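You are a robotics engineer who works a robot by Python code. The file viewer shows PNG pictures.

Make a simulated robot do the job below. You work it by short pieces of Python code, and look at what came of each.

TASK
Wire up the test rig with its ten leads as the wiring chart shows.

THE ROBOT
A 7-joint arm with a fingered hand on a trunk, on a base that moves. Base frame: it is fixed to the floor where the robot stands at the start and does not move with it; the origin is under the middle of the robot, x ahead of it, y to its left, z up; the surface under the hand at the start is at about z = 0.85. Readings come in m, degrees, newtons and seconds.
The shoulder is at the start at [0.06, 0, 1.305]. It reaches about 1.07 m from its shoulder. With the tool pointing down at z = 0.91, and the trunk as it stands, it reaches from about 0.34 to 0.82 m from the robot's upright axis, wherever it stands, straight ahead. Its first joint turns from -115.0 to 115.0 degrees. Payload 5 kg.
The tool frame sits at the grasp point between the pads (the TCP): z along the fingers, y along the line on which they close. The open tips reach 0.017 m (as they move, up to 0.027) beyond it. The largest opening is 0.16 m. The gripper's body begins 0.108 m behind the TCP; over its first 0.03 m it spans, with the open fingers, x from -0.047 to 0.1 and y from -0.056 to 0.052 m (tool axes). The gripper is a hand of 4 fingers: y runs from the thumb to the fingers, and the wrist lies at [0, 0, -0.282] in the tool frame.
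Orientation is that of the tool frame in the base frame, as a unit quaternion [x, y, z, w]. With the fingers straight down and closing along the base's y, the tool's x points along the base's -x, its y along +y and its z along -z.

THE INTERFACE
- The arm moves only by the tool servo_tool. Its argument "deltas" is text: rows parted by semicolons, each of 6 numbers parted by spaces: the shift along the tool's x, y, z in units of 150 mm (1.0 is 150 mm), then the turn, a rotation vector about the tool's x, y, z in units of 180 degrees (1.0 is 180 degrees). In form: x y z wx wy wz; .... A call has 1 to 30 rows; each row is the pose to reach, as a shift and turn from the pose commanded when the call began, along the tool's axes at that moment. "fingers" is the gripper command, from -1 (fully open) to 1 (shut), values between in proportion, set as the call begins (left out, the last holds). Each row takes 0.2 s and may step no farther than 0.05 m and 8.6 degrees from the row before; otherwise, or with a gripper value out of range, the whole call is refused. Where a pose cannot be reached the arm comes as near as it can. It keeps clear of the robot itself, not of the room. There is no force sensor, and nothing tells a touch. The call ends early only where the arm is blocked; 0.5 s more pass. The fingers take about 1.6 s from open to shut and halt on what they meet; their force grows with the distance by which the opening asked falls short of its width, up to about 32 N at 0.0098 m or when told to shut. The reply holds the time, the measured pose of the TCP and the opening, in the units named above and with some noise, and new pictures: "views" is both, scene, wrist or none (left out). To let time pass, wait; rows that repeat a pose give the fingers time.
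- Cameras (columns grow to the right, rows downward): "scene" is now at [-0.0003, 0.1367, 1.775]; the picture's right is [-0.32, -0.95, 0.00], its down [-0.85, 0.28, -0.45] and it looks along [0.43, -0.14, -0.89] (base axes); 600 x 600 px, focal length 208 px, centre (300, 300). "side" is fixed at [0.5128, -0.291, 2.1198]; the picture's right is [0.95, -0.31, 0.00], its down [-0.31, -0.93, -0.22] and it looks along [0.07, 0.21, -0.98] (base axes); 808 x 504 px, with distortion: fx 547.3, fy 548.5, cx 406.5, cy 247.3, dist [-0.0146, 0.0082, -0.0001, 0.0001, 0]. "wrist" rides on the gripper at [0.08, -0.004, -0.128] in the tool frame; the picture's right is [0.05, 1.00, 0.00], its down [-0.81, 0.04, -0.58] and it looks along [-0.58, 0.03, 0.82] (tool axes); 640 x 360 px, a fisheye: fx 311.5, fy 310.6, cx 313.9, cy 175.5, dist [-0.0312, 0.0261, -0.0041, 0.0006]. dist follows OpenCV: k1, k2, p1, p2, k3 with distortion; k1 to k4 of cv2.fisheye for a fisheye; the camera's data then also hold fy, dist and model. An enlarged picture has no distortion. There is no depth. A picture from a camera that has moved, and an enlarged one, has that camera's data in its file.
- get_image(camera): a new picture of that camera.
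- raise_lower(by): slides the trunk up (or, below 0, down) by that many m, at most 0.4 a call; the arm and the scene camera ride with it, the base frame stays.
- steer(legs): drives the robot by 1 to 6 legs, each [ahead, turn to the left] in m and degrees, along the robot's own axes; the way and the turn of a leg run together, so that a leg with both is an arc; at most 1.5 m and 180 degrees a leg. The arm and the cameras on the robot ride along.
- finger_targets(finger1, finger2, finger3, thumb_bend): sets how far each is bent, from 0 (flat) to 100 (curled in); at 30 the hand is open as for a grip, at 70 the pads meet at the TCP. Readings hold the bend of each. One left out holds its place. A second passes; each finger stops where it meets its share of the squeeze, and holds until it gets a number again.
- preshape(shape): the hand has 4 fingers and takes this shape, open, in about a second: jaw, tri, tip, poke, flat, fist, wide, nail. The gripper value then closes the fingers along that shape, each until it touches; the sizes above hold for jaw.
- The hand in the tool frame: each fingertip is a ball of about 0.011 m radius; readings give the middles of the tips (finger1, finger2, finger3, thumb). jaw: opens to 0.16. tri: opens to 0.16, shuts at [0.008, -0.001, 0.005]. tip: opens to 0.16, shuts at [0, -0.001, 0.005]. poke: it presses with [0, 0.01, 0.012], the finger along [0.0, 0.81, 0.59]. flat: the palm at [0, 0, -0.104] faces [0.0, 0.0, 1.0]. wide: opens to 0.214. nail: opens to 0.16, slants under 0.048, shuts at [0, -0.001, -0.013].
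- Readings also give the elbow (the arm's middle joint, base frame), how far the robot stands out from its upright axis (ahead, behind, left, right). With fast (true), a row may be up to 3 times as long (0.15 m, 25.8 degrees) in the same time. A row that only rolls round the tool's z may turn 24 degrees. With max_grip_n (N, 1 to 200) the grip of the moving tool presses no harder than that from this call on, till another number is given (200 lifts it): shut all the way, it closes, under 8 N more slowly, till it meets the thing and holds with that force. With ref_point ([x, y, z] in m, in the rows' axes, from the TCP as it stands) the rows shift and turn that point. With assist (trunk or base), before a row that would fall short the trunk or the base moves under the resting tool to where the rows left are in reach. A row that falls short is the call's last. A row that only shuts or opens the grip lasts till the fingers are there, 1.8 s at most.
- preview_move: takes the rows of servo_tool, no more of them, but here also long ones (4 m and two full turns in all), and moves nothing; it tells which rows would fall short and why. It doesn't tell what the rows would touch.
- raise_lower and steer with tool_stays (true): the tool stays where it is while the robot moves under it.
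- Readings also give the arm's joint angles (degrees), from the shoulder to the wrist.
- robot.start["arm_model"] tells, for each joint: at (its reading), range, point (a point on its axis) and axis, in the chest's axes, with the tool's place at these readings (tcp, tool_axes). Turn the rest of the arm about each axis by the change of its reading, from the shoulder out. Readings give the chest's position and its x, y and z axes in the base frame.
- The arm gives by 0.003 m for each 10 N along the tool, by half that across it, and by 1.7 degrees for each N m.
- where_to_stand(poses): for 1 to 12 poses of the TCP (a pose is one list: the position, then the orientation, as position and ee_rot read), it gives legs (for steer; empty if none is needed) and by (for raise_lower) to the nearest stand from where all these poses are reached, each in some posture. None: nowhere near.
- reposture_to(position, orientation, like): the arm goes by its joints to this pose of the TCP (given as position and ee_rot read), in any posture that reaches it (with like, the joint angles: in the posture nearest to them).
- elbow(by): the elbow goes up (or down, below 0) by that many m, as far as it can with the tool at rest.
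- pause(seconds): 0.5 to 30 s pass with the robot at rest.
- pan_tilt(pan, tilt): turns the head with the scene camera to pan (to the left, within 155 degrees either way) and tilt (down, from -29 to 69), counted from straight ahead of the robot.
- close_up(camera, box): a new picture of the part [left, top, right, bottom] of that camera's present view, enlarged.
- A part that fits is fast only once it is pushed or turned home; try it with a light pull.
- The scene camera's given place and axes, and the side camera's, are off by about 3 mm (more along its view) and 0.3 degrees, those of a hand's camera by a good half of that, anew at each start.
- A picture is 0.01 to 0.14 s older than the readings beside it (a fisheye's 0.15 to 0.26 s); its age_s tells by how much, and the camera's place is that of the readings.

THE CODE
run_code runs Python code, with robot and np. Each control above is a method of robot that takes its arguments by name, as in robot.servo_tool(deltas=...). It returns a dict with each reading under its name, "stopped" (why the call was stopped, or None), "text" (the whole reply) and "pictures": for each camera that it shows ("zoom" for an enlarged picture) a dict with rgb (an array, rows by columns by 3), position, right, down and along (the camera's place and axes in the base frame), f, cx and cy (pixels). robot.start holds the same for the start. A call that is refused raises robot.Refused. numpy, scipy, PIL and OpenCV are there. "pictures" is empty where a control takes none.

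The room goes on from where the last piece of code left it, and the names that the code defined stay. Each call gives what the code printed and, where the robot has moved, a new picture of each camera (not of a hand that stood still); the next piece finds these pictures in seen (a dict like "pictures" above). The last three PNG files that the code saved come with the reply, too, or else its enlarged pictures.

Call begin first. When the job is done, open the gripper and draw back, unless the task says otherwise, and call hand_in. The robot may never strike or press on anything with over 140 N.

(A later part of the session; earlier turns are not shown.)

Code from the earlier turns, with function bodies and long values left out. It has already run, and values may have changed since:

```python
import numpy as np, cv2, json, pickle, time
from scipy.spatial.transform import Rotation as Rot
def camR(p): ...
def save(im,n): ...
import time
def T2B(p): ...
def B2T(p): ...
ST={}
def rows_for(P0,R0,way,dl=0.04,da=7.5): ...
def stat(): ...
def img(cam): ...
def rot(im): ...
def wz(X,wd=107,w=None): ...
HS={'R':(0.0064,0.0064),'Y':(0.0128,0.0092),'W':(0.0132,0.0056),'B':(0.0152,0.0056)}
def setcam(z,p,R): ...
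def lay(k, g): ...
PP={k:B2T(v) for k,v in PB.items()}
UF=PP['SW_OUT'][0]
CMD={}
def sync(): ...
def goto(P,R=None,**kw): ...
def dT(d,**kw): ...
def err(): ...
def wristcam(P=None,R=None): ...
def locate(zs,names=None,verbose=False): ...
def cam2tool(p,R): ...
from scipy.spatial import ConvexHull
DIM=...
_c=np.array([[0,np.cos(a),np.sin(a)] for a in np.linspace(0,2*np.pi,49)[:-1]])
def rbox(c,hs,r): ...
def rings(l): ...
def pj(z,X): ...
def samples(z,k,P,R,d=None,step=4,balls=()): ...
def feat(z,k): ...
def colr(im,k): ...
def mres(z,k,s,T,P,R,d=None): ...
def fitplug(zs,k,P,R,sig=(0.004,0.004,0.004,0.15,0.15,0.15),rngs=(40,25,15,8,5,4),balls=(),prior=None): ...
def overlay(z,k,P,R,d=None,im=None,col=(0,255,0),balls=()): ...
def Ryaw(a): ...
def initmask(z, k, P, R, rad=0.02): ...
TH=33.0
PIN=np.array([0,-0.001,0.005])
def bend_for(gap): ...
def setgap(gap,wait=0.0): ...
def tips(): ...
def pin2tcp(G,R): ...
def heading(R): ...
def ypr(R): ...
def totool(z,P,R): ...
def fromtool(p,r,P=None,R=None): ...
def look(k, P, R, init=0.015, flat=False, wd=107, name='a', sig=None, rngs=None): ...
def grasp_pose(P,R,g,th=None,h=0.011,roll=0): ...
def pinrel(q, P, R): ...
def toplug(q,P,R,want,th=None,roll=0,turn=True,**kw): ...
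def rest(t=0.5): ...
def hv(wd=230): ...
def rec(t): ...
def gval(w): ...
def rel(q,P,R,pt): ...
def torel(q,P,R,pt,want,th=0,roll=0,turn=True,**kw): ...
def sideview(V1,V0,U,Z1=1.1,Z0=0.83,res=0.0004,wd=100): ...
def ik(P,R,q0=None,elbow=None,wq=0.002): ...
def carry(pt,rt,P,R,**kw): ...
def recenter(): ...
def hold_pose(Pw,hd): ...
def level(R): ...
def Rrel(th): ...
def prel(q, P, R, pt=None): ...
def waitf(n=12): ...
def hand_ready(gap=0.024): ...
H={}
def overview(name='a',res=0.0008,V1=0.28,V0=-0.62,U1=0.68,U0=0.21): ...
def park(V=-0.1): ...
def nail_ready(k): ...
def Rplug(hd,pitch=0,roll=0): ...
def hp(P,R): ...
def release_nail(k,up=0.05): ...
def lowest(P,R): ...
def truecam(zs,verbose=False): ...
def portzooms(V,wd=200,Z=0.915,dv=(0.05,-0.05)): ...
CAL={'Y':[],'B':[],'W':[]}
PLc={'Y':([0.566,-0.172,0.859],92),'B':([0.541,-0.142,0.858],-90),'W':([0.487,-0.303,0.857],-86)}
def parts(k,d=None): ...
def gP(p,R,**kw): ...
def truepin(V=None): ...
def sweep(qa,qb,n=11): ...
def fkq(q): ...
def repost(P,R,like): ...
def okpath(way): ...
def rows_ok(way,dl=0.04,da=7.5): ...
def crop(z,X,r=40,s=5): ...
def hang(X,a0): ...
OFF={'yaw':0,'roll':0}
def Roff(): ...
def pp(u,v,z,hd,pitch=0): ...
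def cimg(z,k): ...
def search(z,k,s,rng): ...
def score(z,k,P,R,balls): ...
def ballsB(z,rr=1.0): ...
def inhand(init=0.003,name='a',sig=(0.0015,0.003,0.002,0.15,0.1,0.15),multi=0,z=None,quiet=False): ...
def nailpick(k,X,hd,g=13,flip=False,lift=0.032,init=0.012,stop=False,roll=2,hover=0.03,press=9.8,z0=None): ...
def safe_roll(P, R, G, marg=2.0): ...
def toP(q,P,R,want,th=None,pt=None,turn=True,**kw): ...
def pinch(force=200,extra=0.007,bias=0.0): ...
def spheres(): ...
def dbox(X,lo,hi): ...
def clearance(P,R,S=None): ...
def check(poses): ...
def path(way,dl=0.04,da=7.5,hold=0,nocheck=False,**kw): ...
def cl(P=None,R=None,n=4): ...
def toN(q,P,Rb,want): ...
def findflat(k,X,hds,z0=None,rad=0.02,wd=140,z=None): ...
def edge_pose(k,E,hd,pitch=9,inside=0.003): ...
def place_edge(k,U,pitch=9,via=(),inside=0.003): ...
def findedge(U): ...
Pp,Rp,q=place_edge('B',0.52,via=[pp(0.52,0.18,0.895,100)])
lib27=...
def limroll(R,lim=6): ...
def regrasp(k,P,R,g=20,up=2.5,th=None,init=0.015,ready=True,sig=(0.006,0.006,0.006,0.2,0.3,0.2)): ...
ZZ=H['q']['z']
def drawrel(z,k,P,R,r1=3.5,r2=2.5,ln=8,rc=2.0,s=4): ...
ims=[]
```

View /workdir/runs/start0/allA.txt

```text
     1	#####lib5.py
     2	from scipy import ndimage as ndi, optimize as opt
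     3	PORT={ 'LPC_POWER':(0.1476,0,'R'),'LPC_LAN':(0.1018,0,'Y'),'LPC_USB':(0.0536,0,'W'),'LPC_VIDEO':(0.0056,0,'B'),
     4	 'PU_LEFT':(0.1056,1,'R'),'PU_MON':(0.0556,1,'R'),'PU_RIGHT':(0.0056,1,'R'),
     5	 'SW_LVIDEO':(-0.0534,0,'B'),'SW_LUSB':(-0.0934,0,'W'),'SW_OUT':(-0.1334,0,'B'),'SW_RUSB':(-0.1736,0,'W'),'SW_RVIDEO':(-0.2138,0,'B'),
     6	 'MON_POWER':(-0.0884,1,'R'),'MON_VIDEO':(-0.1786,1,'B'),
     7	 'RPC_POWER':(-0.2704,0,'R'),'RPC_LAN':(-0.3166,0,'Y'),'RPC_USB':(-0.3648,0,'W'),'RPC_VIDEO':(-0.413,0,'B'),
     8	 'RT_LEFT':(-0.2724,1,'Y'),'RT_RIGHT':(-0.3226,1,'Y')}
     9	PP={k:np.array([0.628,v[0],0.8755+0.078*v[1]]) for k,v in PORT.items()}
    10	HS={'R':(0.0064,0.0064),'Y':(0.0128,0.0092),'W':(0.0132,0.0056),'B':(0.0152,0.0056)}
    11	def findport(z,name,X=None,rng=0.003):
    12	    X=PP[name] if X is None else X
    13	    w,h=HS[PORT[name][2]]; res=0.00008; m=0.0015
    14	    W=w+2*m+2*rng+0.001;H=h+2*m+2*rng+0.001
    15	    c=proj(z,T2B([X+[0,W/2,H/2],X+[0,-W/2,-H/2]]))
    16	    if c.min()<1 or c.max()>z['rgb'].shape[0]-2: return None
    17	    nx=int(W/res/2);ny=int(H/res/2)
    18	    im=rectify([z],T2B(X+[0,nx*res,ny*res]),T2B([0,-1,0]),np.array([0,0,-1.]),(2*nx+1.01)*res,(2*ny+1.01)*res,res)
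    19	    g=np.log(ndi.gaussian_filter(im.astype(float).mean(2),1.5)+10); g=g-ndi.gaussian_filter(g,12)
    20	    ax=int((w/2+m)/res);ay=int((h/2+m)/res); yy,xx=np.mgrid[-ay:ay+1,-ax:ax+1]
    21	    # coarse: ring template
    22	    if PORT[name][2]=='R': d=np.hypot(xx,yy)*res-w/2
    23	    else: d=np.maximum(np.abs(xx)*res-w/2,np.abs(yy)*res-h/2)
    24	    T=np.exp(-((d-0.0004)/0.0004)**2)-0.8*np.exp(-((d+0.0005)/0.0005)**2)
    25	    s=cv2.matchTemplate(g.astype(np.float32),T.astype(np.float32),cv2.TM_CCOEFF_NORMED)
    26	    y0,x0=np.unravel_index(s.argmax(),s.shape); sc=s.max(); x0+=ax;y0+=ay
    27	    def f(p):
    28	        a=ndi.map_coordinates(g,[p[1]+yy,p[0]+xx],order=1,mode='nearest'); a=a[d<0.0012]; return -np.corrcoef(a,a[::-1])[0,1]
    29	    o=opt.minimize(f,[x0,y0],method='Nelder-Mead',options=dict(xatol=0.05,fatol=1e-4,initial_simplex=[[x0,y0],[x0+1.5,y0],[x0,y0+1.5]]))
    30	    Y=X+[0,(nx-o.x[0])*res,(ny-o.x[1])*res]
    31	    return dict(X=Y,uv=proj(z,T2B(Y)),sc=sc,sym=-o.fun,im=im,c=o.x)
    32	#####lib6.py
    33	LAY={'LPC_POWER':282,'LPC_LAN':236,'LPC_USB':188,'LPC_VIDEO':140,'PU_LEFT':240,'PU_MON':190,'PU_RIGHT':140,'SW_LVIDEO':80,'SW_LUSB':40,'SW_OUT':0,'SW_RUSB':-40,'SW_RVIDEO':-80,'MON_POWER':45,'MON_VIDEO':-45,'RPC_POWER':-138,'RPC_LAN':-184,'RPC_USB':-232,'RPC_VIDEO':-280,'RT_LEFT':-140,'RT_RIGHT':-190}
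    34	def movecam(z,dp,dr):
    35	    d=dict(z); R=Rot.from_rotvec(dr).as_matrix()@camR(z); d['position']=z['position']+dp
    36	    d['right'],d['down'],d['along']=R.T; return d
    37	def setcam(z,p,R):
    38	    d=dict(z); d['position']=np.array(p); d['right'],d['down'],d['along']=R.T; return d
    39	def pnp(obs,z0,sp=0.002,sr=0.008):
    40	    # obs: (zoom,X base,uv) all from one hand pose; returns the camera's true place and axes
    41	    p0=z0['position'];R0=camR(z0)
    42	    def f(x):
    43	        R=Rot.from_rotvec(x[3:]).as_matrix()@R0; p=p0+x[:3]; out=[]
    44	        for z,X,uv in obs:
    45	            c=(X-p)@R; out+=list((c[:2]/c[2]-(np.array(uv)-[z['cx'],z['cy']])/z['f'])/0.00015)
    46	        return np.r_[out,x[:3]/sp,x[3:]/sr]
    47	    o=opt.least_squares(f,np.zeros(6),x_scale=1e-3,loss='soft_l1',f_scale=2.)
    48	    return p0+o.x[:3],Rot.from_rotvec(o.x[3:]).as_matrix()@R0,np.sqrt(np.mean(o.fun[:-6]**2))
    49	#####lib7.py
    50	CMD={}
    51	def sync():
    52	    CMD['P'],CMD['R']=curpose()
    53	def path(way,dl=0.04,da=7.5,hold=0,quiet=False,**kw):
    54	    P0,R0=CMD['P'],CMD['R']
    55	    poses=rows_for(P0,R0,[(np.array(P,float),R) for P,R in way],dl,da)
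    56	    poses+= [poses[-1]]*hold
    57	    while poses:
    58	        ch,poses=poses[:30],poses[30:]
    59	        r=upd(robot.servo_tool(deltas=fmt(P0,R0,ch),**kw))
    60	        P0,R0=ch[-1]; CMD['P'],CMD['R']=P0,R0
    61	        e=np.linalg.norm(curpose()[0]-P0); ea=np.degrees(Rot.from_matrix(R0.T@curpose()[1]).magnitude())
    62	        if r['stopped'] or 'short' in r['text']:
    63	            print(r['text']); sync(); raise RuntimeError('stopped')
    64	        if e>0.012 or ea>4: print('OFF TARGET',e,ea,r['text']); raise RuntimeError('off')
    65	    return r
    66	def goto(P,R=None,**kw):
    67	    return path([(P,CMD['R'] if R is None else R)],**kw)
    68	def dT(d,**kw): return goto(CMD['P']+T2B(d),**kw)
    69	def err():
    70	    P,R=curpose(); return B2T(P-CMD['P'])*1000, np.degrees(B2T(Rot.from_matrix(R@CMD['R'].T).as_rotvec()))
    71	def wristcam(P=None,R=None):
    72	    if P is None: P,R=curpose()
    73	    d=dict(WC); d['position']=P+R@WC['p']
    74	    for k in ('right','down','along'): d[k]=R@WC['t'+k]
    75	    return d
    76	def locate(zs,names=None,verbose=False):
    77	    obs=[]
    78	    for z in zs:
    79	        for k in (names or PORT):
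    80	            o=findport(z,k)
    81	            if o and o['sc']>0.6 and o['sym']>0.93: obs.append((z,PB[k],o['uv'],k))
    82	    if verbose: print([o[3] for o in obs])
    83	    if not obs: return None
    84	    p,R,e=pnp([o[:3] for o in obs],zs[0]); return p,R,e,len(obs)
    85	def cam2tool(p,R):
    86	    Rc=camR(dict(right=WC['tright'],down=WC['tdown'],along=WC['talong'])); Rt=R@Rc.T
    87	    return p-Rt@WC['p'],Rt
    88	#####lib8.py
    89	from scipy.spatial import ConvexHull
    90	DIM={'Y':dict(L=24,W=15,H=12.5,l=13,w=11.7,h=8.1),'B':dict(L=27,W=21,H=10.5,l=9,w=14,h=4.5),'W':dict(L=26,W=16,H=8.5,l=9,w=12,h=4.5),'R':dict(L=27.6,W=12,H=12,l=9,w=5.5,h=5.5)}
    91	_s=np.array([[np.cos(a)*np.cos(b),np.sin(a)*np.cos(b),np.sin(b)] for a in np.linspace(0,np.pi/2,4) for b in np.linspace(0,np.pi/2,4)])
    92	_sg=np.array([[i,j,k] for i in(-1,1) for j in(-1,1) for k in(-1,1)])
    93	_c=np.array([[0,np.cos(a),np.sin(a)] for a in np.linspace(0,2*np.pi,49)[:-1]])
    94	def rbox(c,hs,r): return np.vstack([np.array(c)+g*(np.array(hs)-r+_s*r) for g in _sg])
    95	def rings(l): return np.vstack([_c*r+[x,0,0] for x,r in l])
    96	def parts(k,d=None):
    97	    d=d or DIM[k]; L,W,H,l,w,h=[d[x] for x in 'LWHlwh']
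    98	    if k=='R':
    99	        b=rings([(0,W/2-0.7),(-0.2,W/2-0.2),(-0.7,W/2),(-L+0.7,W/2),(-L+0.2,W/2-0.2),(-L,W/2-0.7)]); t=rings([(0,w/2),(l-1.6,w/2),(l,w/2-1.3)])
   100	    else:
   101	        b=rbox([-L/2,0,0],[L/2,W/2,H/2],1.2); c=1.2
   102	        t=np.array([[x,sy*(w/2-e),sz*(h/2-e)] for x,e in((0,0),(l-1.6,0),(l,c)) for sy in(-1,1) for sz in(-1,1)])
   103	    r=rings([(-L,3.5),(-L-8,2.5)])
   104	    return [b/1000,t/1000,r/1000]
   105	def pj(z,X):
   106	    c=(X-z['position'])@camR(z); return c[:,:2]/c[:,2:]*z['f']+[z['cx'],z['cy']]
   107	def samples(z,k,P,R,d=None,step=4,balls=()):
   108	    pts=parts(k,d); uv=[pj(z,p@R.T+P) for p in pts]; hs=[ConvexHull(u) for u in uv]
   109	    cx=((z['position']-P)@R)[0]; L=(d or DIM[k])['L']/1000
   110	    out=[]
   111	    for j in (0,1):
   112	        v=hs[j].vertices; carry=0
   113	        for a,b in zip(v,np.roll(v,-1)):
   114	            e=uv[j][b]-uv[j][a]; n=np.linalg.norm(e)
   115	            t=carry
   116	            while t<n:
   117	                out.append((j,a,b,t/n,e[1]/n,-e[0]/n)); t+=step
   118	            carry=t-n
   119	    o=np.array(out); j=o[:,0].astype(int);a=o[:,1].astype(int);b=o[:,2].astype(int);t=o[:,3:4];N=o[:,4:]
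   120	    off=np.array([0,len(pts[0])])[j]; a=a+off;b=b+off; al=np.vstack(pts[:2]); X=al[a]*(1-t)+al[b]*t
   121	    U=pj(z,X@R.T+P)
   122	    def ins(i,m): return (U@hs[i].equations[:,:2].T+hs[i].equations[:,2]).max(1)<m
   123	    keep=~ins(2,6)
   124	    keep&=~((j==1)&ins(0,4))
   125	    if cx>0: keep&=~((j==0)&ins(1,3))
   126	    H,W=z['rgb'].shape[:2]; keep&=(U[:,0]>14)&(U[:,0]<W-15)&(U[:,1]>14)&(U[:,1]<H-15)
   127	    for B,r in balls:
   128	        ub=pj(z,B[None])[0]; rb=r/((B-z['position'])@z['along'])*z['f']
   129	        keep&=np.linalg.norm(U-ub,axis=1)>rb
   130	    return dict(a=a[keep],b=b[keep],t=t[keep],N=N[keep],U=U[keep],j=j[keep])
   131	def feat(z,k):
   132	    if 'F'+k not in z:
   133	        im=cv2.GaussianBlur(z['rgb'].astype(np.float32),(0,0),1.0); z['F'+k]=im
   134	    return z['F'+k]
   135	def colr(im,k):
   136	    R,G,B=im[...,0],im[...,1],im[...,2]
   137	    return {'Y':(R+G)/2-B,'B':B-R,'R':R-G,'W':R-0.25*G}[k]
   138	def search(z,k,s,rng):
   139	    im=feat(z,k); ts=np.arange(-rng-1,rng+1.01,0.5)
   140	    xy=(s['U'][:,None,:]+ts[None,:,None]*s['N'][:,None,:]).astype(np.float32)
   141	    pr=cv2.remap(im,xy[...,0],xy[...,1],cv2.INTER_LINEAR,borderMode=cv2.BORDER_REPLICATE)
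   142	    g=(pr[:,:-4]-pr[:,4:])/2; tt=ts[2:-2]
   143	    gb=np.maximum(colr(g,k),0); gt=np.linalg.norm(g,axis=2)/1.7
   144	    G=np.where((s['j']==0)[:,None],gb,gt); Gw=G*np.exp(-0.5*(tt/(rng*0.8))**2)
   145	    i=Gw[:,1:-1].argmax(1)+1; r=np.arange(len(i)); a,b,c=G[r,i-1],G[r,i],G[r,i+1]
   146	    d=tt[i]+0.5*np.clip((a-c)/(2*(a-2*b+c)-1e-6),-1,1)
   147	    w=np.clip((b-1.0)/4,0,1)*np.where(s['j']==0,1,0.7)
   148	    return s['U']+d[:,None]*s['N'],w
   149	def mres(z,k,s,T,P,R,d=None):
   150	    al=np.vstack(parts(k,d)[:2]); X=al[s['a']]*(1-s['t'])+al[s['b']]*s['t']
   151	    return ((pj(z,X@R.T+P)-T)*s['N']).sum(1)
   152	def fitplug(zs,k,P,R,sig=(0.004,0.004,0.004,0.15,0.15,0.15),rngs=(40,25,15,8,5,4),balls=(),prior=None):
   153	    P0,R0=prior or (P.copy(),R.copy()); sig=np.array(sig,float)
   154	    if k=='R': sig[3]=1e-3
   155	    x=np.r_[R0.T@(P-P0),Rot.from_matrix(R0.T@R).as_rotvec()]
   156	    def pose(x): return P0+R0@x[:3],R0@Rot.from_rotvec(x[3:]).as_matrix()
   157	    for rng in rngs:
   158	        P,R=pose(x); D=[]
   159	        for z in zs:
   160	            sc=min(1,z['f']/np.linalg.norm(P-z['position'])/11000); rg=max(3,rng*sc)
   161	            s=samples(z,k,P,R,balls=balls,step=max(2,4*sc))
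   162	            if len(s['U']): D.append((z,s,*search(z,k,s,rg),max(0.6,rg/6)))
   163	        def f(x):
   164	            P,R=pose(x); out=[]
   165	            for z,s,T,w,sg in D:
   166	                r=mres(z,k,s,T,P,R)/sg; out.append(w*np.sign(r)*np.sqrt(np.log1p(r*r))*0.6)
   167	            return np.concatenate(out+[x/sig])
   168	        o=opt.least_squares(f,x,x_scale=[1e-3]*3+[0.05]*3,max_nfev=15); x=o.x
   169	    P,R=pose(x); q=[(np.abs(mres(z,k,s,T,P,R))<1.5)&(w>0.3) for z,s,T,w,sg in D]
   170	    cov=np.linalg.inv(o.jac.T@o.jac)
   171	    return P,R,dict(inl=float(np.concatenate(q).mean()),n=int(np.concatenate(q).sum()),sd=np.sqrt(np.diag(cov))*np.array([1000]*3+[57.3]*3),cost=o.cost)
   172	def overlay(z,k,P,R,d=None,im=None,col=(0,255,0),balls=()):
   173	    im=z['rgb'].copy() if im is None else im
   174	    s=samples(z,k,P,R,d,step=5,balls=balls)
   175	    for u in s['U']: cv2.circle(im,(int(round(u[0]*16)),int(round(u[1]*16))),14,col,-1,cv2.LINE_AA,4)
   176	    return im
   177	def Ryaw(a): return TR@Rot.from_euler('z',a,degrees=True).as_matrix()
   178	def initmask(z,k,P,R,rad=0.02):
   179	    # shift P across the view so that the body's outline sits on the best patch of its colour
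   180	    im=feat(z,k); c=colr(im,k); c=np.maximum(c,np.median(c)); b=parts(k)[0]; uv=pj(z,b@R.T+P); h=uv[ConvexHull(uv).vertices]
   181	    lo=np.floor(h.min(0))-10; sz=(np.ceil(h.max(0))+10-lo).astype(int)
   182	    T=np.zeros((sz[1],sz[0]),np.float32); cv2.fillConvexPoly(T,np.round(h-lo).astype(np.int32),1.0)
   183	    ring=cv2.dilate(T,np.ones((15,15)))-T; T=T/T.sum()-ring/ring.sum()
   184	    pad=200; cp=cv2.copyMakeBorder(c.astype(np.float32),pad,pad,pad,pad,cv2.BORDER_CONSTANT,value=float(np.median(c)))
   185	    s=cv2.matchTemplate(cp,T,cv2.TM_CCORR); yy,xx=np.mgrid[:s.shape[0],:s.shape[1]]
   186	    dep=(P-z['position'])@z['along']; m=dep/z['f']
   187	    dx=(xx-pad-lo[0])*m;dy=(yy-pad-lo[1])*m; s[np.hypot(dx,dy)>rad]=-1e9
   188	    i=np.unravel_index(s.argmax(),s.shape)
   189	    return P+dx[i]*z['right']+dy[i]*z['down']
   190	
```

View /workdir/runs/start0/allB.txt

```text
     1	#####lib17.py
     2	VE=0.2115
     3	def Rplug(hd,pitch=0,roll=0): return TR@Rot.from_euler('ZYX',[hd,pitch,roll],degrees=True).as_matrix()
     4	def hp(P,R):
     5	    Rn=R@H['rt'].T; return P-Rn@H['pt'],Rn
     6	def edge_pose(k,E,hd,pitch=14,over=0.004,up=0.001):
     7	    # plug pose with its sleeve resting on the edge point E (table frame u,v), the body beyond it
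     8	    R=Rplug(hd,pitch); return T2B([E[0],E[1],ZT-0.001])+R@[DIM[k]['L']/1000+over,0,0.003+up],R
     9	def release_nail(k,up=0.05):
    10	    grip(gval(DIM[k]['W']/1000+0.016),n=3,max_grip_n=200); waitf(); dT([0,0,up],dl=0.02)
    11	#####lib18.py
    12	def lowest(P,R):
    13	    out=[]
    14	    for f in np.array(ST['fingertips']):
    15	        X=B2T(P+R@f); on=(X[0]>0.235)&(X[1]<VE+0.008)
    16	        out.append(round((X[2]-0.0115-ZT)*1000,1) if on else None)
    17	    return out
    18	def truecam(zs,verbose=False):
    19	    r=locate(zs,verbose=verbose); return r
    20	def portzooms(V,wd=200,Z=0.915,dv=(0.05,-0.05)):
    21	    return [wz(T2B([UF,V+d,Z]),wd) for d in dv]
    22	#####lib19.py
    23	def fkq(q):
    24	    p,r,pts=fk(q,np.array(ST['chest position']),ST['chest axes']); return p,r
    25	def repost(P,R,like):
    26	    r=upd(robot.reposture_to(position=[float(x) for x in P],orientation=[float(x) for x in Rot.from_matrix(R).as_quat()],like=[float(x) for x in like]))
    27	    rest(); CMD['P'],CMD['R']=np.array(P),R; print('repost',ST['joint angles'],err()); recenter(); return r
    28	def okpath(way):
    29	    t=preview(way); ok=t.startswith('every row'); 
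    30	    if not ok: print(t)
    31	    return ok
    32	#####lib20.py
    33	def regrasp(k,P,R,g=20,up=2.5,th=None,force=18,init=0.015,ready=True,sig=(0.006,0.006,0.006,0.2,0.3,0.2),close=True,extra=0.009):
    34	    th=TH if th is None else th; W=DIM[k]['W']/1000
    35	    if ready: hand_ready(W+0.012)
    36	    recenter()
    37	    lv=(lambda R: level(R)) if k=='R' else (lambda R: R)
    38	    Rn=level(R)@Rrel(th); G=P+R@[-g/1000,0,0]+[0,0,0.03]
    39	    path([(G-Rn@PIN+[0,0,0.04],Rn),(G-Rn@PIN,Rn)]); rest(); recenter()
    40	    P,R,q=look(k,P,R,init=init,sig=sig); R=lv(R); print(prel(q,P,R))
    41	    if q['inl']<0.6: raise RuntimeError('bad fit')
    42	    toP(q,P,R,[-g,0,up+13],th=th,dl=0.015); rest()
    43	    P,R,q=look(k,P,R,init=0.004); R=lv(R); print(prel(q,P,R),lowest(CMD['P']-[0,0,0.013],CMD['R']))
    44	    toP(q,P,R,[-g,0,up],th=th,dl=0.008); rest()
    45	    P,R,q=look(k,P,R,init=0.004); R=lv(R); e=prel(q,P,R); print(e)
    46	    if np.abs(e[0]-[-g,0,up]).max()>1.0:
    47	        toP(q,P,R,[-g,0,up],turn=False); rest(); P,R,q=look(k,P,R,init=0.004); R=lv(R); print(prel(q,P,R))
    48	    H['k']=k; H['pt'],H['rt']=totool(q['z'],P,R); H['im0']=q['im']
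    49	    if close: pinch(force,extra)
    50	def pinch(force=18,extra=0.009):
    51	    k=H['k']; W=DIM[k]['W']/1000
    52	    upd(robot.servo_tool(deltas='0 0 0 0 0 0',max_grip_n=force))
    53	    setgap(W+0.002); setgap(W-extra,0.5); waitf(); print(ST['bend'],tips())
    54	    q=inhand(init=0.005); save(np.hstack([H['im0'],q['im']]),'a')
    55	#####lib21.py
    56	OFF={'yaw':0,'roll':0}
    57	def Roff(): return Rot.from_euler('ZX',[OFF['yaw'],OFF['roll']],degrees=True).as_matrix()
    58	def toP(q,P,R,want,th=None,pt=None,turn=True,**kw):
    59	    pt=PIN if pt is None else pt
    60	    z=q['z']; Pt,Rt=cam2tool(z['position'],camR(z))
    61	    G=CMD['P']+CMD['R']@pt+(P+R@np.array(want,float)/1000-(Pt+Rt@pt)); Rn=CMD['R']
    62	    if turn: Rn=R@Roff()@Rrel(TH if th is None else th)@Rt.T@CMD['R']
    63	    return goto(G-Rn@pt,Rn,hold=1,**kw)
    64	def pinch(force=18,extra=0.009):
    65	    k=H['k']; W=DIM[k]['W']/1000
    66	    upd(robot.servo_tool(deltas='0 0 0 0 0 0',max_grip_n=force))
    67	    setgap(W+0.002); b=bend_for(W-extra)
    68	    ft(0.5,finger2=b+0.5,thumb_bend=b-0.7); waitf(); print(ST['bend'],tips())
    69	    q=inhand(init=0.005); save(np.hstack([H['im0'],q['im']]),'a')
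    70	#####lib22.py
    71	def cimg(z,k):
    72	    if 'C'+k not in z:
    73	        im=cv2.GaussianBlur(z['rgb'].astype(np.float32),(0,0),1.1); R,G,B=im[...,0],im[...,1],im[...,2]
    74	        if k=='B': c=(B-R)/(B+R+24)*130
    75	        elif k=='Y': c=(R+G-2*B)/(R+G+2*B+40)*110
    76	        elif k=='R': c=(R-G)/(R+G+24)*110
    77	        else: c=np.log(R-0.25*G+25)*60
    78	        z['C'+k]=c
    79	    return z['C'+k]
    80	def search(z,k,s,rng):
    81	    im=feat(z,k); ts=np.arange(-rng-1,rng+1.01,0.5)
    82	    xy=(s['U'][:,None,:]+ts[None,:,None]*s['N'][:,None,:]).astype(np.float32)
    83	    pr=cv2.remap(im,xy[...,0],xy[...,1],cv2.INTER_LINEAR,borderMode=cv2.BORDER_REPLICATE)
    84	    pc=cv2.remap(cimg(z,k),xy[...,0],xy[...,1],cv2.INTER_LINEAR,borderMode=cv2.BORDER_REPLICATE)
    85	    g=(pr[:,:-4]-pr[:,4:])/2; tt=ts[2:-2]
    86	    gb=0.5*np.maximum((pc[:,:-4]-pc[:,4:])/2,0)+0.5*np.maximum(colr(g,k),0); gt=np.linalg.norm(g,axis=2)/1.7
    87	    G=np.where((s['j']==0)[:,None],gb,gt); Gw=G*np.exp(-0.5*(tt/(rng*0.8))**2)
    88	    i=Gw[:,1:-1].argmax(1)+1; r=np.arange(len(i)); a,b,c=G[r,i-1],G[r,i],G[r,i+1]
    89	    d=tt[i]+0.5*np.clip((a-c)/(2*(a-2*b+c)-1e-6),-1,1)
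    90	    w=np.clip((b-0.8)/2.5,0,1)*np.where(s['j']==0,1,0.5)
    91	    return s['U']+d[:,None]*s['N'],w
    92	def score(z,k,P,R,balls):
    93	    s=samples(z,k,P,R,balls=balls); T,w=search(z,k,s,3); r=((T-s['U'])*s['N']).sum(1)
    94	    return float((w*np.exp(-0.5*(r/1.0)**2)).sum())
    95	def ballsB(z,rr=1.0):
    96	    P,R=cam2tool(z['position'],camR(z)); a,b=tips()
    97	    return [(P+R@a,0.0088*rr),(P+R@b,0.0105*rr)]
    98	def inhand(init=0.003,name='a',sig=(0.0015,0.003,0.002,0.15,0.1,0.15),multi=0,z=None,quiet=False):
    99	    k=H['k']; P,R=fromtool(H['pt'],H['rt'])
   100	    if z is None: z=wz(P-R[:,0]*0.012,107)
   101	    P,R=fromtool(H['pt'],H['rt'],*cam2tool(z['position'],camR(z))); b=ballsB(z); prior=(P.copy(),R.copy())
   102	    starts=[(P,R)]
   103	    if init: starts.append((initmask(z,k,P,R,init),R))
   104	    rs=np.random.RandomState(0); best=None
   105	    for i in range(len(starts)+multi):
   106	        if i<len(starts): P1,R1=starts[i]
   107	        else:
   108	            P0,R0=best[1:3]; R1=R0@Rot.from_rotvec(rs.randn(3)*[0.05*(k!='R'),0.03,0.06]).as_matrix(); P1=P0+(R0-R1)@[-0.018,0,0]+R0@(rs.randn(3)*[0.0005,0.0006,0.0003])
   109	        P1,R1,q=fitplug([z],k,P1,R1,sig=sig,balls=b,rngs=(18,10,6,4,3),prior=prior); sc=score(z,k,P1,R1,b)
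   110	        if best is None or sc>best[0]: best=(sc,P1,R1,q)
   111	    sc,P,R,q=best
   112	    if k=='R': R=level(R)
   113	    q['z']=z; q['im']=rot(overlay(z,k,P,R,balls=b))
   114	    if name: save(q['im'],name)
   115	    H['pt'],H['rt']=totool(z,P,R); H['q']=q; H['P'],H['R']=P,R
   116	    if not quiet: print('   in hand',*prel(q,P,R),'inl %.2f sc %d'%(q['inl'],sc),'sd',q['sd'].round(2),'T',B2T(P),ypr(R).round(1))
   117	    return q
   118	#####lib23.py
   119	def nailpick(k,X,hd,g=13,flip=False,lift=0.032,init=0.012,stop=False,roll=2,hover=0.03,press=9.8,z0=None):
   120	    z0=ZT if z0 is None else z0
   121	    P=T2B([X[0],X[1],z0+DIM[k]['H']/2000]); R=Ryaw(hd); fl=180 if flip else 0
   122	    Rh=RT(0,hd+fl,roll); G=P-R[:,0]*g/1000; G[2]=z0+0.012+hover
   123	    recenter(); path([(G-Rh@NAIL+[0,0,0.04],Rh),(G-Rh@NAIL,Rh)]); rest(); recenter()
   124	    P,R,q=look(k,P,R,flat=True,init=init)
   125	    if q['inl']<0.6: raise RuntimeError('bad fit')
   126	    def to(h,turn):
   127	        d=(np.array([-g,0,h-DIM[k]['H']/2])-rel(q,P,R,NAIL))/1000; hd=heading(R)
   128	        Gn=CMD['P']+CMD['R']@NAIL+Ryaw(hd)@d; Rn=CMD['R']
   129	        if turn: Rn=RT(0,hd+fl,roll)@cam2tool(q['z']['position'],camR(q['z']))[1].T@CMD['R']
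   130	        goto(Gn-Rn@NAIL,Rn,hold=1,dl=0.012); rest()
   131	    to(DIM[k]['H']+13,True); P,R,q=look(k,P,R,flat=True,init=0.004); print(rel(q,P,R,NAIL))
   132	    if stop: return P,R,q
   133	    to(14,False); P,R,q=look(k,P,R,flat=True,init=0.004)
   134	    to(press,False); P,R,q=look(k,P,R,flat=True,init=0.004); e=rel(q,P,R,NAIL); print(e,'h',e[2]+DIM[k]['H']/2,ST['bend']); im0=q['im']
   135	    H['k']=k; H['pt'],H['rt']=totool(q['z'],P,R)
   136	    P0,R0=CMD['P'],CMD['R']; poses=[(P0,R0)]*2+rows_for(P0,R0,[(P0+[0,0,lift],R0)],0.008)
   137	    upd(robot.servo_tool(deltas=fmt(P0,R0,poses),fingers=gval(max(0.002,DIM[k]['W']/1000-0.011)),max_grip_n=8)); CMD['P']=poses[-1][0]
   138	    rest(1); ft(0.5,finger1=0,finger3=0)
   139	    q=inhand(init=0.008,sig=(0.002,0.002,0.002,0.15,0.15,0.15)); print(rel(q,H['P'],H['R'],NAIL),ST['bend'],tips())
   140	    save(np.hstack([im0,q['im']]),'a')
   141	def safe_roll(P,R,G,marg=2.0):
   142	    # roll the hand about the point G till the idle fingers clear the table
   143	    for i in range(25):
   144	        l=[x for j,x in enumerate(lowest(P,R)) if x is not None and j in(0,2)]
   145	        if not l or min(l)>=marg: break
   146	        ax=np.cross(R[:,1],[0,0,1.]); ax/=np.linalg.norm(ax); Q=Rot.from_rotvec(ax*np.radians(0.5)).as_matrix()
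   147	        P=G+Q@(P-G); R=Q@R
   148	    if i: print('rolled by',i*0.5)
   149	    return P,R
   150	def place_edge(k,U,pitch=14,via=()):
   151	    Pe,Re=edge_pose(k,(U,VE),90,pitch)
   152	    a=hp(Pe+T2B([0,0,0.04]),Rplug(90,0)); b=safe_roll(*hp(Pe,Re),Pe-Re[:,0]*0.013,3)
   153	    path(list(via)+[a],dl=0.015,da=4); rest(); recenter()
   154	    path([(b[0]+[0,0,0.012],b[1])],dl=0.01,da=4); rest(); recenter()
   155	    path([b],dl=0.006); rest(); print(err())
   156	    release_nail(k); rest()
   157	    return look(k,Pe,Re,init=0.015,sig=(0.006,0.006,0.006,0.2,0.3,0.2))
   158	
```

```python
rest(); stat(); print(tips(), err())
P,R=fromtool(H['pt'],H['rt'])
z=wz(P-R[:,0]*0.016,107); Z0=z
save(np.hstack([rot(z['rgb']),rot(overlay(z,'B',P,R,balls=ballsB(z)))]),'a')
w=img('wrist'); save(rot(w['rgb']),'b')
ps=overview('c')
print(z['rgb'].shape,z['f'])
```

```text
T pos [0.5186 0.2162 0.8777] z [ 0.0088  0.4929 -0.8701] y [-0.9989  0.0451  0.0154] w 0.1376 bend [0.0, 67.0, 100.0, 65.0] q [-17.2, 60.3, -0.5, 95.9, -105.0, -36.6, -31.1] t 786.6
(array([0.    , 0.018 , 0.0065]), array([ 0.0007, -0.0218,  0.0041])) (array([ 0.3233,  0.0859, -0.0579]), array([ 0.0649, -0.0593,  0.0169]))
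(640, 640, 3) 1795.1
at 787 s; pictures: scene, wrist, side, a.png, b.png, c.png
```

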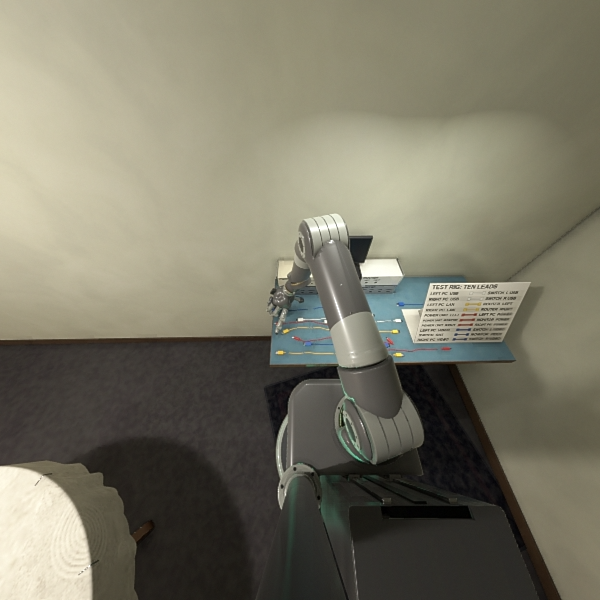

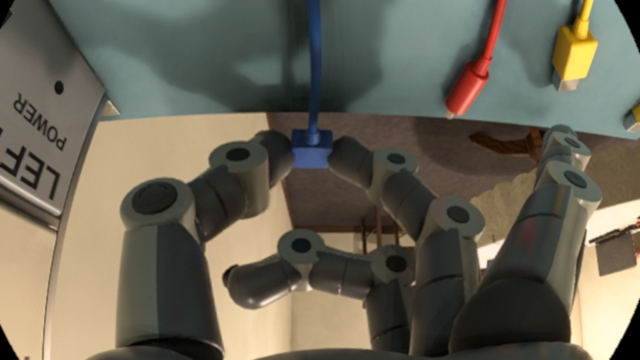

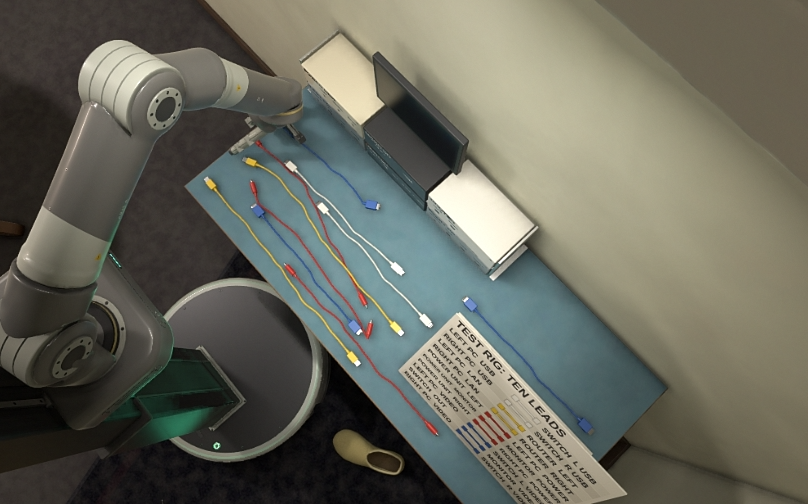

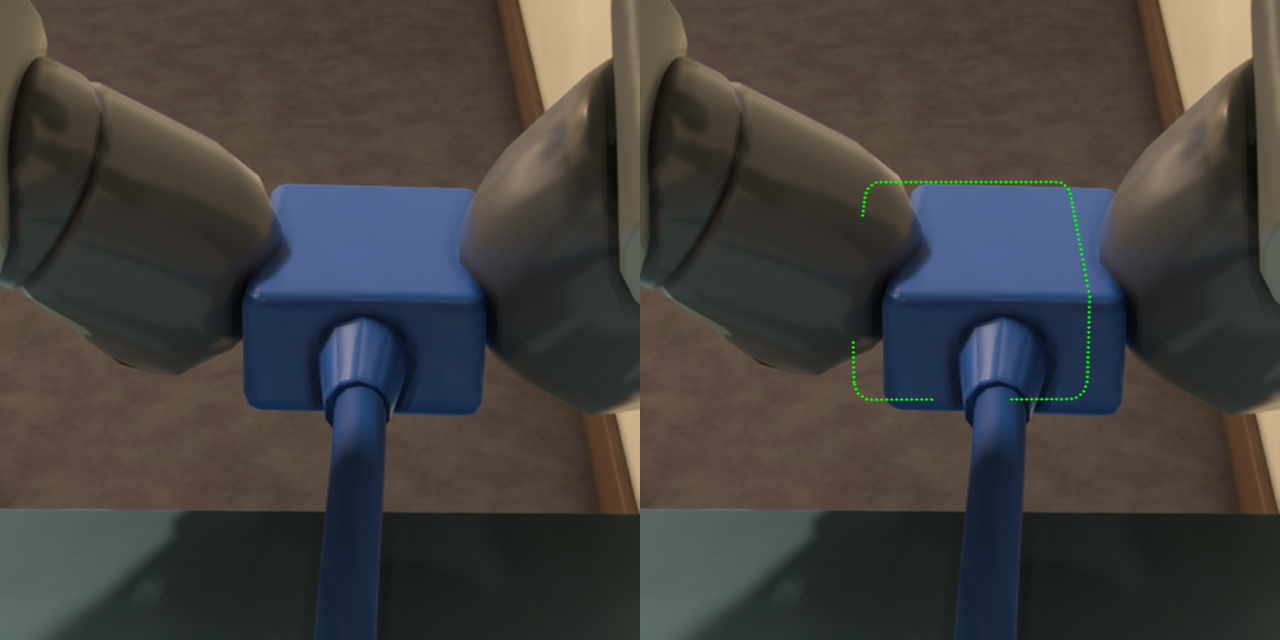

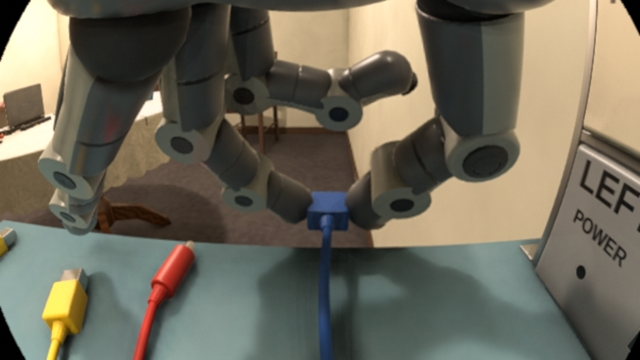

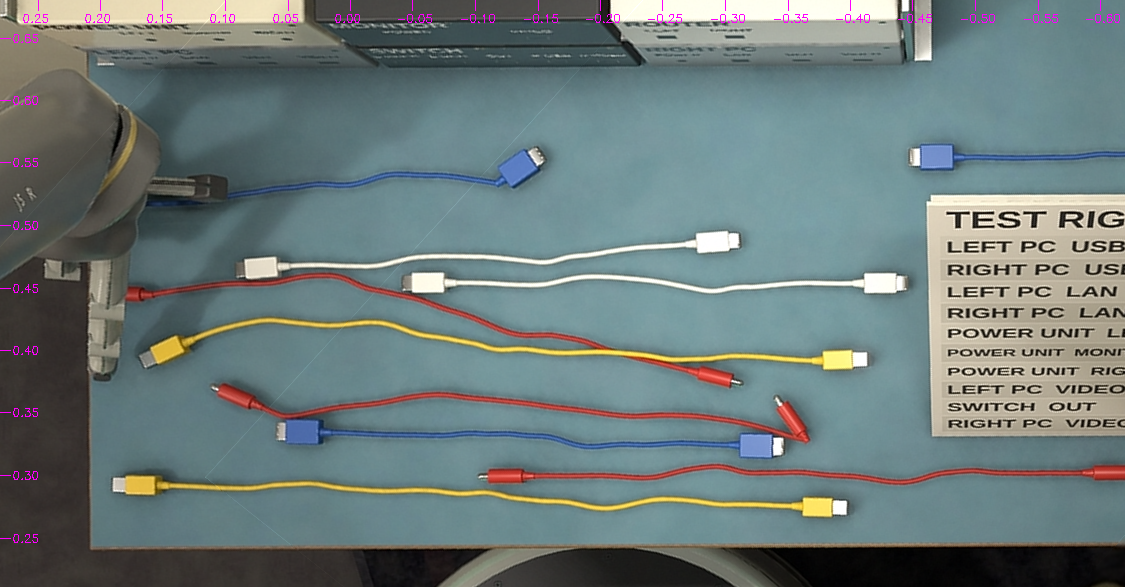

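```python
src='''
SL=dict(l=9.0,r0=3.7,r1=2.6)
_p10=np.array([[0,np.cos(a),np.sin(a)] for a in np.arange(10)*np.pi/5])
_parts0=_parts0 if '_parts0' in globals() else parts
_PC={}
def parts(k,d=None):
    key=(k,tuple((d or DIM[k]).values()),tuple(SL.values()))
    if key not in _PC:
        b,t,_=_parts0(k,d); L=(d or DIM[k])['L']; c=_c[::2]*0.975 if k=='R' else _p10
        _PC[key]=[b,t,np.vstack([c*SL['r0']+[-L,0,0],c*SL['r1']+[-L-SL['l'],0,0]])/1000]
    return _PC[key]
_samples0=_samples0 if '_samples0' in globals() else samples
USE={'sleeve':False}
def samples(z,k,P,R,d=None,step=4,balls=()):
    s=_samples0(z,k,P,R,d,step,balls)
    if not USE['sleeve']: return s
    pts=parts(k,d); off=len(pts[0])+len(pts[1]); S=pts[2]; n=len(S)//2; uv=pj(z,S@R.T+P)
    c0,c1=uv[:n].mean(0),uv[n:].mean(0); ax=(c0-c1)/np.linalg.norm(c0-c1); out=[]
    v=ConvexHull(uv).vertices
    for a,b in zip(v,np.roll(v,-1)):
        if (a<n)!=(b<n):
            e=uv[b]-uv[a]; l=np.linalg.norm(e)
            for t in np.arange(0.12,0.9,step/l): out.append((2,a,b,t,e[1]/l,-e[0]/l))
    for i in range(n):
        a,b=n+i,n+(i+1)%n; e=uv[b]-uv[a]; l=np.linalg.norm(e); N=np.array([e[1],-e[0]])/l; m=(uv[a]+uv[b])/2-c1
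        if N@m<0: N=-N
        if m@ax/np.linalg.norm(m)>0.25:
            q=max(1,int(round(l/step*2)))
            for t in (np.arange(q)+0.5)/q: out.append((3,a,b,t,*N))
    o=np.array(out); a=o[:,1].astype(int);b=o[:,2].astype(int);t=o[:,3:4]; U=uv[a]*(1-t)+uv[b]*t
    Hh,W=z['rgb'].shape[:2]; kp=(U[:,0]>14)&(U[:,0]<W-15)&(U[:,1]>14)&(U[:,1]<Hh-15)
    e=dict(a=a+off,b=b+off,t=t,N=o[:,4:],U=U,j=o[:,0].astype(int))
    return {x:np.concatenate([s[x],e[x][kp]]) for x in s}
def mres(z,k,s,T,P,R,d=None):
    al=np.vstack(parts(k,d)); X=al[s['a']]*(1-s['t'])+al[s['b']]*s['t']
    return ((pj(z,X@R.T+P)-T)*s['N']).sum(1)
def search(z,k,s,rng):
    im=feat(z,k); ts=np.arange(-rng-1,rng+1.01,0.5)
    xy=(s['U'][:,None,:]+ts[None,:,None]*s['N'][:,None,:]).astype(np.float32)
    pr=cv2.remap(im,xy[...,0],xy[...,1],cv2.INTER_LINEAR,borderMode=cv2.BORDER_REPLICATE)
    pc=cv2.remap(cimg(z,k),xy[...,0],xy[...,1],cv2.INTER_LINEAR,borderMode=cv2.BORDER_REPLICATE)
    g=(pr[:,:-4]-pr[:,4:])/2; tt=ts[2:-2]; lg=np.log(pr.max(2)+15)*45; gl=(lg[:,:-4]-lg[:,4:])/2
    gb=0.5*np.maximum((pc[:,:-4]-pc[:,4:])/2,0)+0.5*np.maximum(colr(g,k),0); gt=np.linalg.norm(g,axis=2)/1.7
    j=s['j'][:,None]; G=np.where(j==0,gb,np.where(j==1,gt,np.where(j==2,np.maximum(gl,0),np.maximum(-gl,0))))
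    Gw=G*np.exp(-0.5*(tt/(rng*0.8))**2)
    i=Gw[:,1:-1].argmax(1)+1; r=np.arange(len(i)); a,b,c=G[r,i-1],G[r,i],G[r,i+1]
    d=tt[i]+0.5*np.clip((a-c)/(2*(a-2*b+c)-1e-6),-1,1)
    w=np.clip((b-0.8)/2.5,0,1)*np.array([1,0.5,0.7,1.0])[s['j']]
    return s['U']+d[:,None]*s['N'],w
def inhand(init=0.003,name='a',sig=(0.0015,0.003,0.002,0.15,0.1,0.15),multi=0,z=None,quiet=False,sleeve=None,cands=()):
    k=H['k']; P,R=fromtool(H['pt'],H['rt'])
    if z is None: z=wz(P-R[:,0]*0.016,107)
    P,R=fromtool(H['pt'],H['rt'],*cam2tool(z['position'],camR(z))); b=ballsB(z); prior=(P.copy(),R.copy())
    if sleeve is None: sleeve=tips()[0][2]>-0.004
    starts=[(P,R)]+list(cands); piv=np.array([-DIM[k]['L']/1000,0,0])
    if init: starts.append((initmask(z,k,P,R,init),R))
    res=[]
    try:
        USE['sleeve']=False
        for P1,R1 in starts:
            P1,R1,q=fitplug([z],k,P1,R1,sig=sig,balls=b,rngs=(18,10,6,4,3),prior=prior); res.append((score(z,k,P1,R1,b),P1,R1,q))
        res.sort(key=lambda x:-x[0]); best=res[0]
        if sleeve:
            USE['sleeve']=True; P0,R0=best[1:3]; res=[]
            st=[(0,0)]+([(5,0),(-5,0)] if multi else [])+([(10,0),(-10,0),(0,4),(0,-4)] if multi>1 else [])
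            for a,p in st:
                R1=R0@Rot.from_euler('ZY',[a,p],degrees=True).as_matrix(); P1=P0+(R0-R1)@piv
                P1,R1,q=fitplug([z],k,P1,R1,sig=sig,balls=b,rngs=(7,5,4,3,3),prior=prior); res.append((score(z,k,P1,R1,b),P1,R1,q))
            res.sort(key=lambda x:-x[0]); best=res[0]
        sc,P,R,q=best
        if k=='R': R=level(R)
        q['z']=z; q['im']=rot(overlay(z,k,P,R,balls=b)); q['res']=res; q['sc']=sc
    finally: USE['sleeve']=False
    if name: save(q['im'],name)
    H['pt'],H['rt']=totool(z,P,R); H['q']=q; H['P'],H['R']=P,R
    if not quiet: print('   in hand',prel(q,P,R)[0].round(1),prel(q,P,R)[1],'inl %.2f sc %d'%(q['inl'],sc),'sd',q['sd'].round(1),'T',B2T(P),ypr(R).round(1))
    return q
'''
open('lib28.py','w').write(src); exec(src)
Hbak=dict(H)
t=time.time(); q=inhand(init=0.006,multi=2,z=Z0); print(time.time()-t)
for sc,P,R,qq in q['res']: print(round(sc),prel(dict(z=Z0),P,R))
q=inhand(init=0,multi=2,z=Z0)
save(cv2.resize(q['im'][150:460,210:520],None,fx=3,fy=3,interpolation=cv2.INTER_CUBIC),'a')
```

```text
in hand [-16.4   1.2   3.1] [ 0.5 35.2  1.2] inl 0.82 sc 175 sd [0.2 0.  0.1 0.1 0.1 0.1] T [0.5212 0.233  0.868 ] [87.1  5.7 -0.4]
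2.684795379638672
176 (array([-16.394 ,   1.1526,   3.0578]), array([ 0.5, 35.2,  1.2]))
176 (array([-16.3859,   1.1551,   3.0523]), array([ 0.5, 35.2,  1.2]))
176 (array([-16.4092,   1.1451,   3.0671]), array([ 0.5, 35.2,  1.2]))
175 (array([-16.3506,   1.1561,   3.0374]), array([ 0.5, 35.2,  1.2]))
175 (array([-16.3864,   1.1543,   3.0557]), array([ 0.5, 35.2,  1.2]))
174 (array([-16.3468,   1.1931,   3.0355]), array([ 0.7, 35.3,  1.2]))
114 (array([-16.6487,   0.5804,   3.192 ]), array([-5.8, 35.2, -2. ]))
   in hand [-16.3   1.2   3. ] [ 0.5 35.3  1.2] inl 0.81 sc 176 sd [0.2 0.  0.1 0.1 0.1 0.1] T [0.5212 0.2329 0.868 ] [87.1  5.8 -0.4]
at 787 s; pictures: a.png
```

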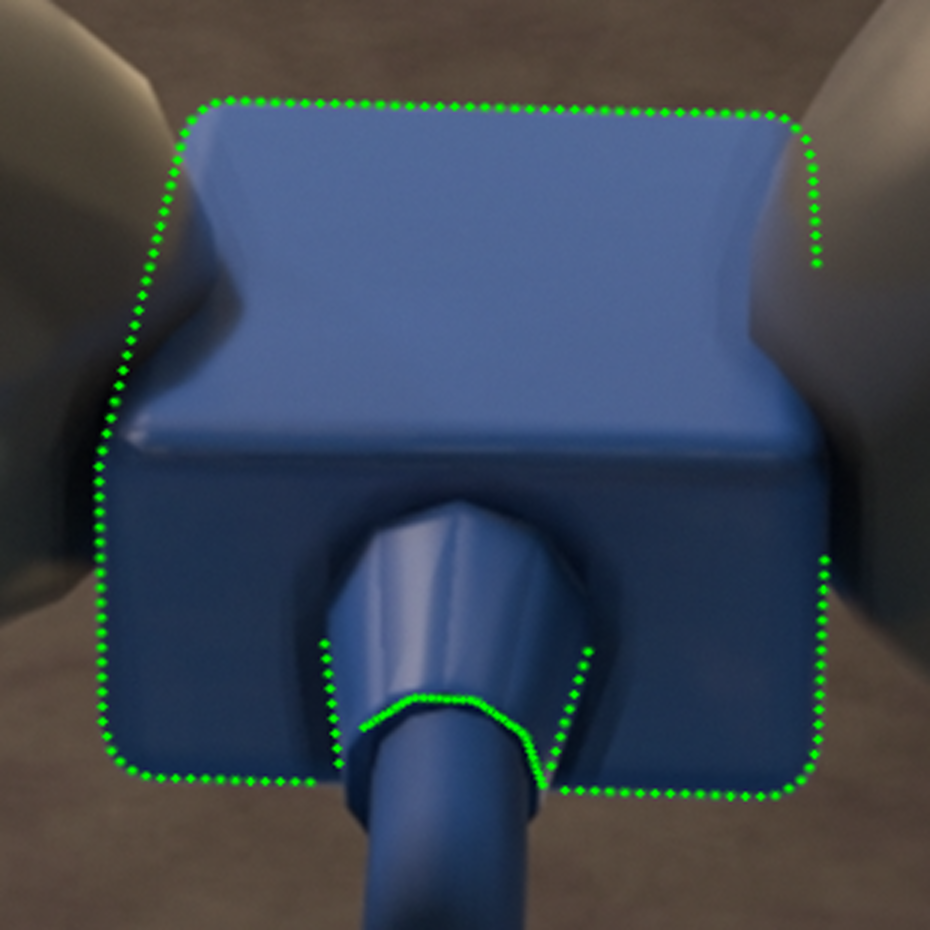

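```python
src='''
_p10=np.array([[0,np.sin(a),np.cos(a)] for a in np.arange(10)*np.pi/5]); SL.update(r0=3.75,r1=2.65); _PC.clear()
BIAS={k:np.zeros(3) for k in 'RYWB'}
def meas(port,multi=1,name='a',init=0.003,verbose=False):
    # true pose of the held plug against the sockets; also the true pose of the tool
    X=PP[port]; q=inhand(init=init,multi=multi,name=None,quiet=True); z=q['z']
    zs=[z]+[wz(T2B([UF,X[1]+d,0.915]),200) for d in (0.06,-0.06)]
    r=locate(zs,verbose=verbose)
    if r is None or r[3]<3: raise RuntimeError('too few sockets seen')
    Pt,Rt=cam2tool(r[0],r[1]); P,R=fromtool(H['pt'],H['rt'],Pt,Rt); k=H['k']; P=P+R@BIAS[k]/1000
    zt=setcam(z,r[0],r[1]); im=rot(q['im']).copy(); w,h=HS[k]
    o=np.array([[0,np.cos(a)*w/2,np.sin(a)*h/2] for a in np.linspace(0,6.283,24)]) if k=='R' else np.array([[0,a*w/2,b*h/2] for a,b in((-1,-1),(-1,1),(1,1),(1,-1))])
    cv2.polylines(im,[np.round(pj(zt,T2B(X+o))*16).astype(np.int32)],True,(255,0,255),1,cv2.LINE_AA,4)
    m=dict(P=P,R=R,Pt=Pt,Rt=Rt,im=rot(im),zs=zs,n=r[3],e=r[2],tip=(B2T(P+R[:,0]*DIM[k]['l']/1000)-X)*1000,sh=(B2T(P)-X)*1000,ypr=ypr(R),q=q)
    a,b=prel(q,H['P'],H['R']); m['rel']=np.r_[a,b]
    print(port,'tip',m['tip'].round(1),'sh',m['sh'].round(1),'ypr',m['ypr'].round(1),'| hand',a.round(1),b,'inl %.2f'%q['inl'],'n',r[3],'e %.1f'%r[2])
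    if name: save(m['im'],name)
    return m
def aim(m,port,gap,dv=0,dz=0,ang=(0,0,0),turn=True):
    # commanded tool pose that puts the tip's end at gap (mm) before the face (below 0: inside)
    k=H['k']; l=DIM[k]['l']/1000; tip=m['P']+m['R'][:,0]*l
    Q=Rplug(*ang)@m['R'].T if turn else np.eye(3)
    if turn and k=='R': Q=Rplug(ang[0],ang[1],ang[2])@level(m['R']).T
    want=T2B(PP[port]+np.array([-gap,dv,dz])/1000)
    return CMD['P']+(want+Q@(m['Pt']-tip))-m['Pt'],Q@CMD['R']
def pport(port,gap,dz=0,dv=0,ang=(0,0,0)):
    R=Rplug(*ang); return hp(T2B(PP[port]+np.array([-gap,dv,dz])/1000)-R[:,0]*DIM[H['k']]['l']/1000,R)
'''
open('lib29.py','w').write(src); exec(src)
q=inhand(init=0,multi=1,z=Z0)
print(ST['fingertips'])
recenter()
way=[pp(0.525,0.26,0.885,88),pp(0.53,0.31,0.895,90),pp(0.50,0.30,0.93,70),pp(0.49,0.15,0.95,30),pp(0.51,-0.05,0.95,0),pp(0.55,-0.19,0.93,-5),pport('SW_RVIDEO',25,15)]
print(okpath(way), check(rows_for(CMD['P'],CMD['R'],way)))
print(cl(*pport('SW_RVIDEO',-9),n=8))
```

```text
in hand [-16.5   1.2   3.1] [ 0.5 35.2  1.2] inl 0.85 sc 187 sd [0.1 0.  0.1 0.1 0.1 0.1] T [0.5212 0.2331 0.8679] [87.1  5.7 -0.3]
[[0.0303, 0.1265, -0.0168], [0.0, 0.018, 0.0065], [-0.0297, -0.0241, -0.0526], [0.0007, -0.0218, 0.0041]]
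True []
[(4.6, 'f3', 'rig'), (4.8, 'f2', 'rig'), (5.4, 'th', 'rig'), (14.8, 'th', 'table'), (15.1, 'f2', 'table'), (18.8, 'f1', 'table'), (42.6, 'tag', 'rig'), (43.9, 'f1', 'rig')]
at 787 s; pictures: scene, wrist, side, a.png
```

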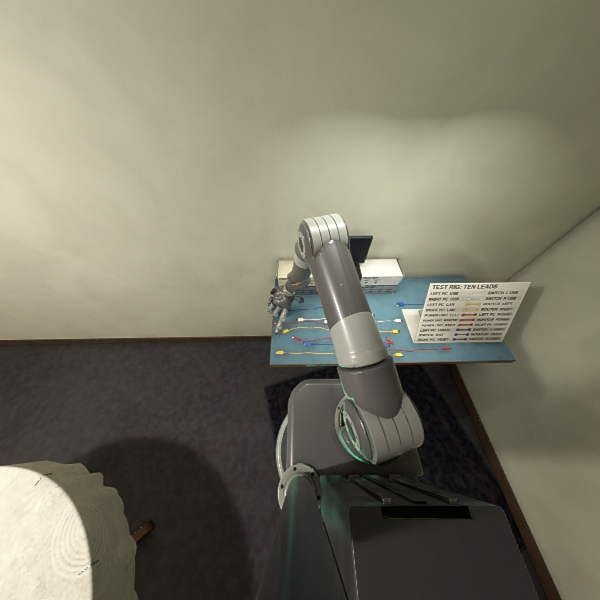

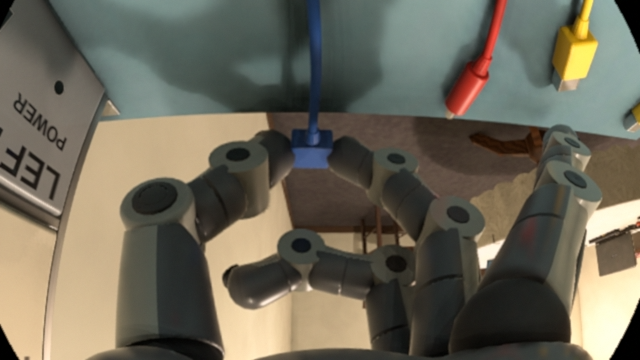

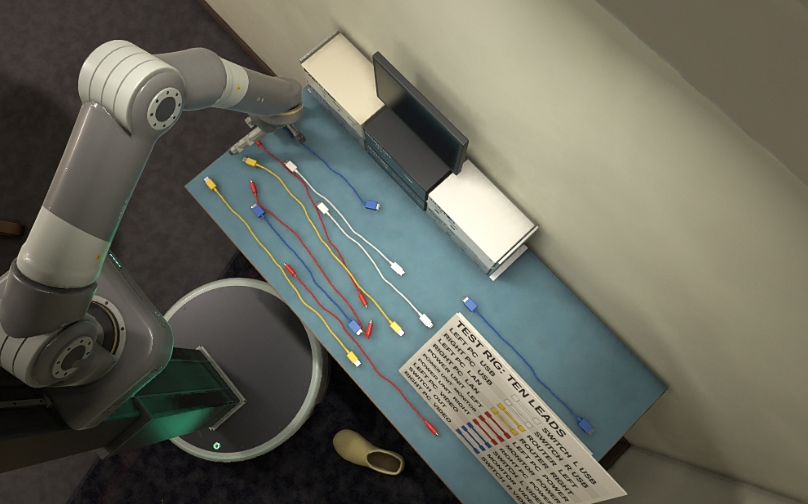

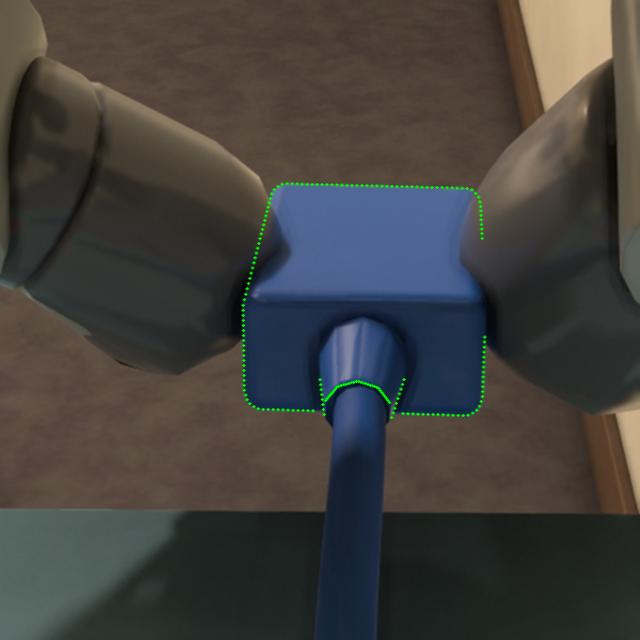

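```python
path(way[:2],dl=0.012,da=4); path(way[2:],dl=0.025,da=5); rest(); recenter(); stat()
m=meas('SW_RVIDEO',multi=2,verbose=True)
save(np.hstack([rot(z['rgb']) for z in m['zs'][1:]]),'b')
```

```text
T pos [ 0.5726 -0.2072  0.8985] z [ 0.5755  0.0189 -0.8176] y [-0.006   0.9998  0.0189] w 0.1376 bend [0.0, 67.0, 100.0, 65.0] q [7.3, 54.0, -10.8, 115.9, -26.8, -34.1, -55.9] t 796.6
['SW_LUSB', 'RPC_LAN', 'RPC_USB']
SW_RVIDEO tip [-26.7   0.6  15.9] sh [-35.7   0.6  15.9] ypr [-0. -0. -0.] | hand [-16.1   1.1   2.8] [ 0.6 35.1  1.1] inl 0.84 n 3 e 0.1
at 797 s; pictures: scene, wrist, side, a.png, b.png
```

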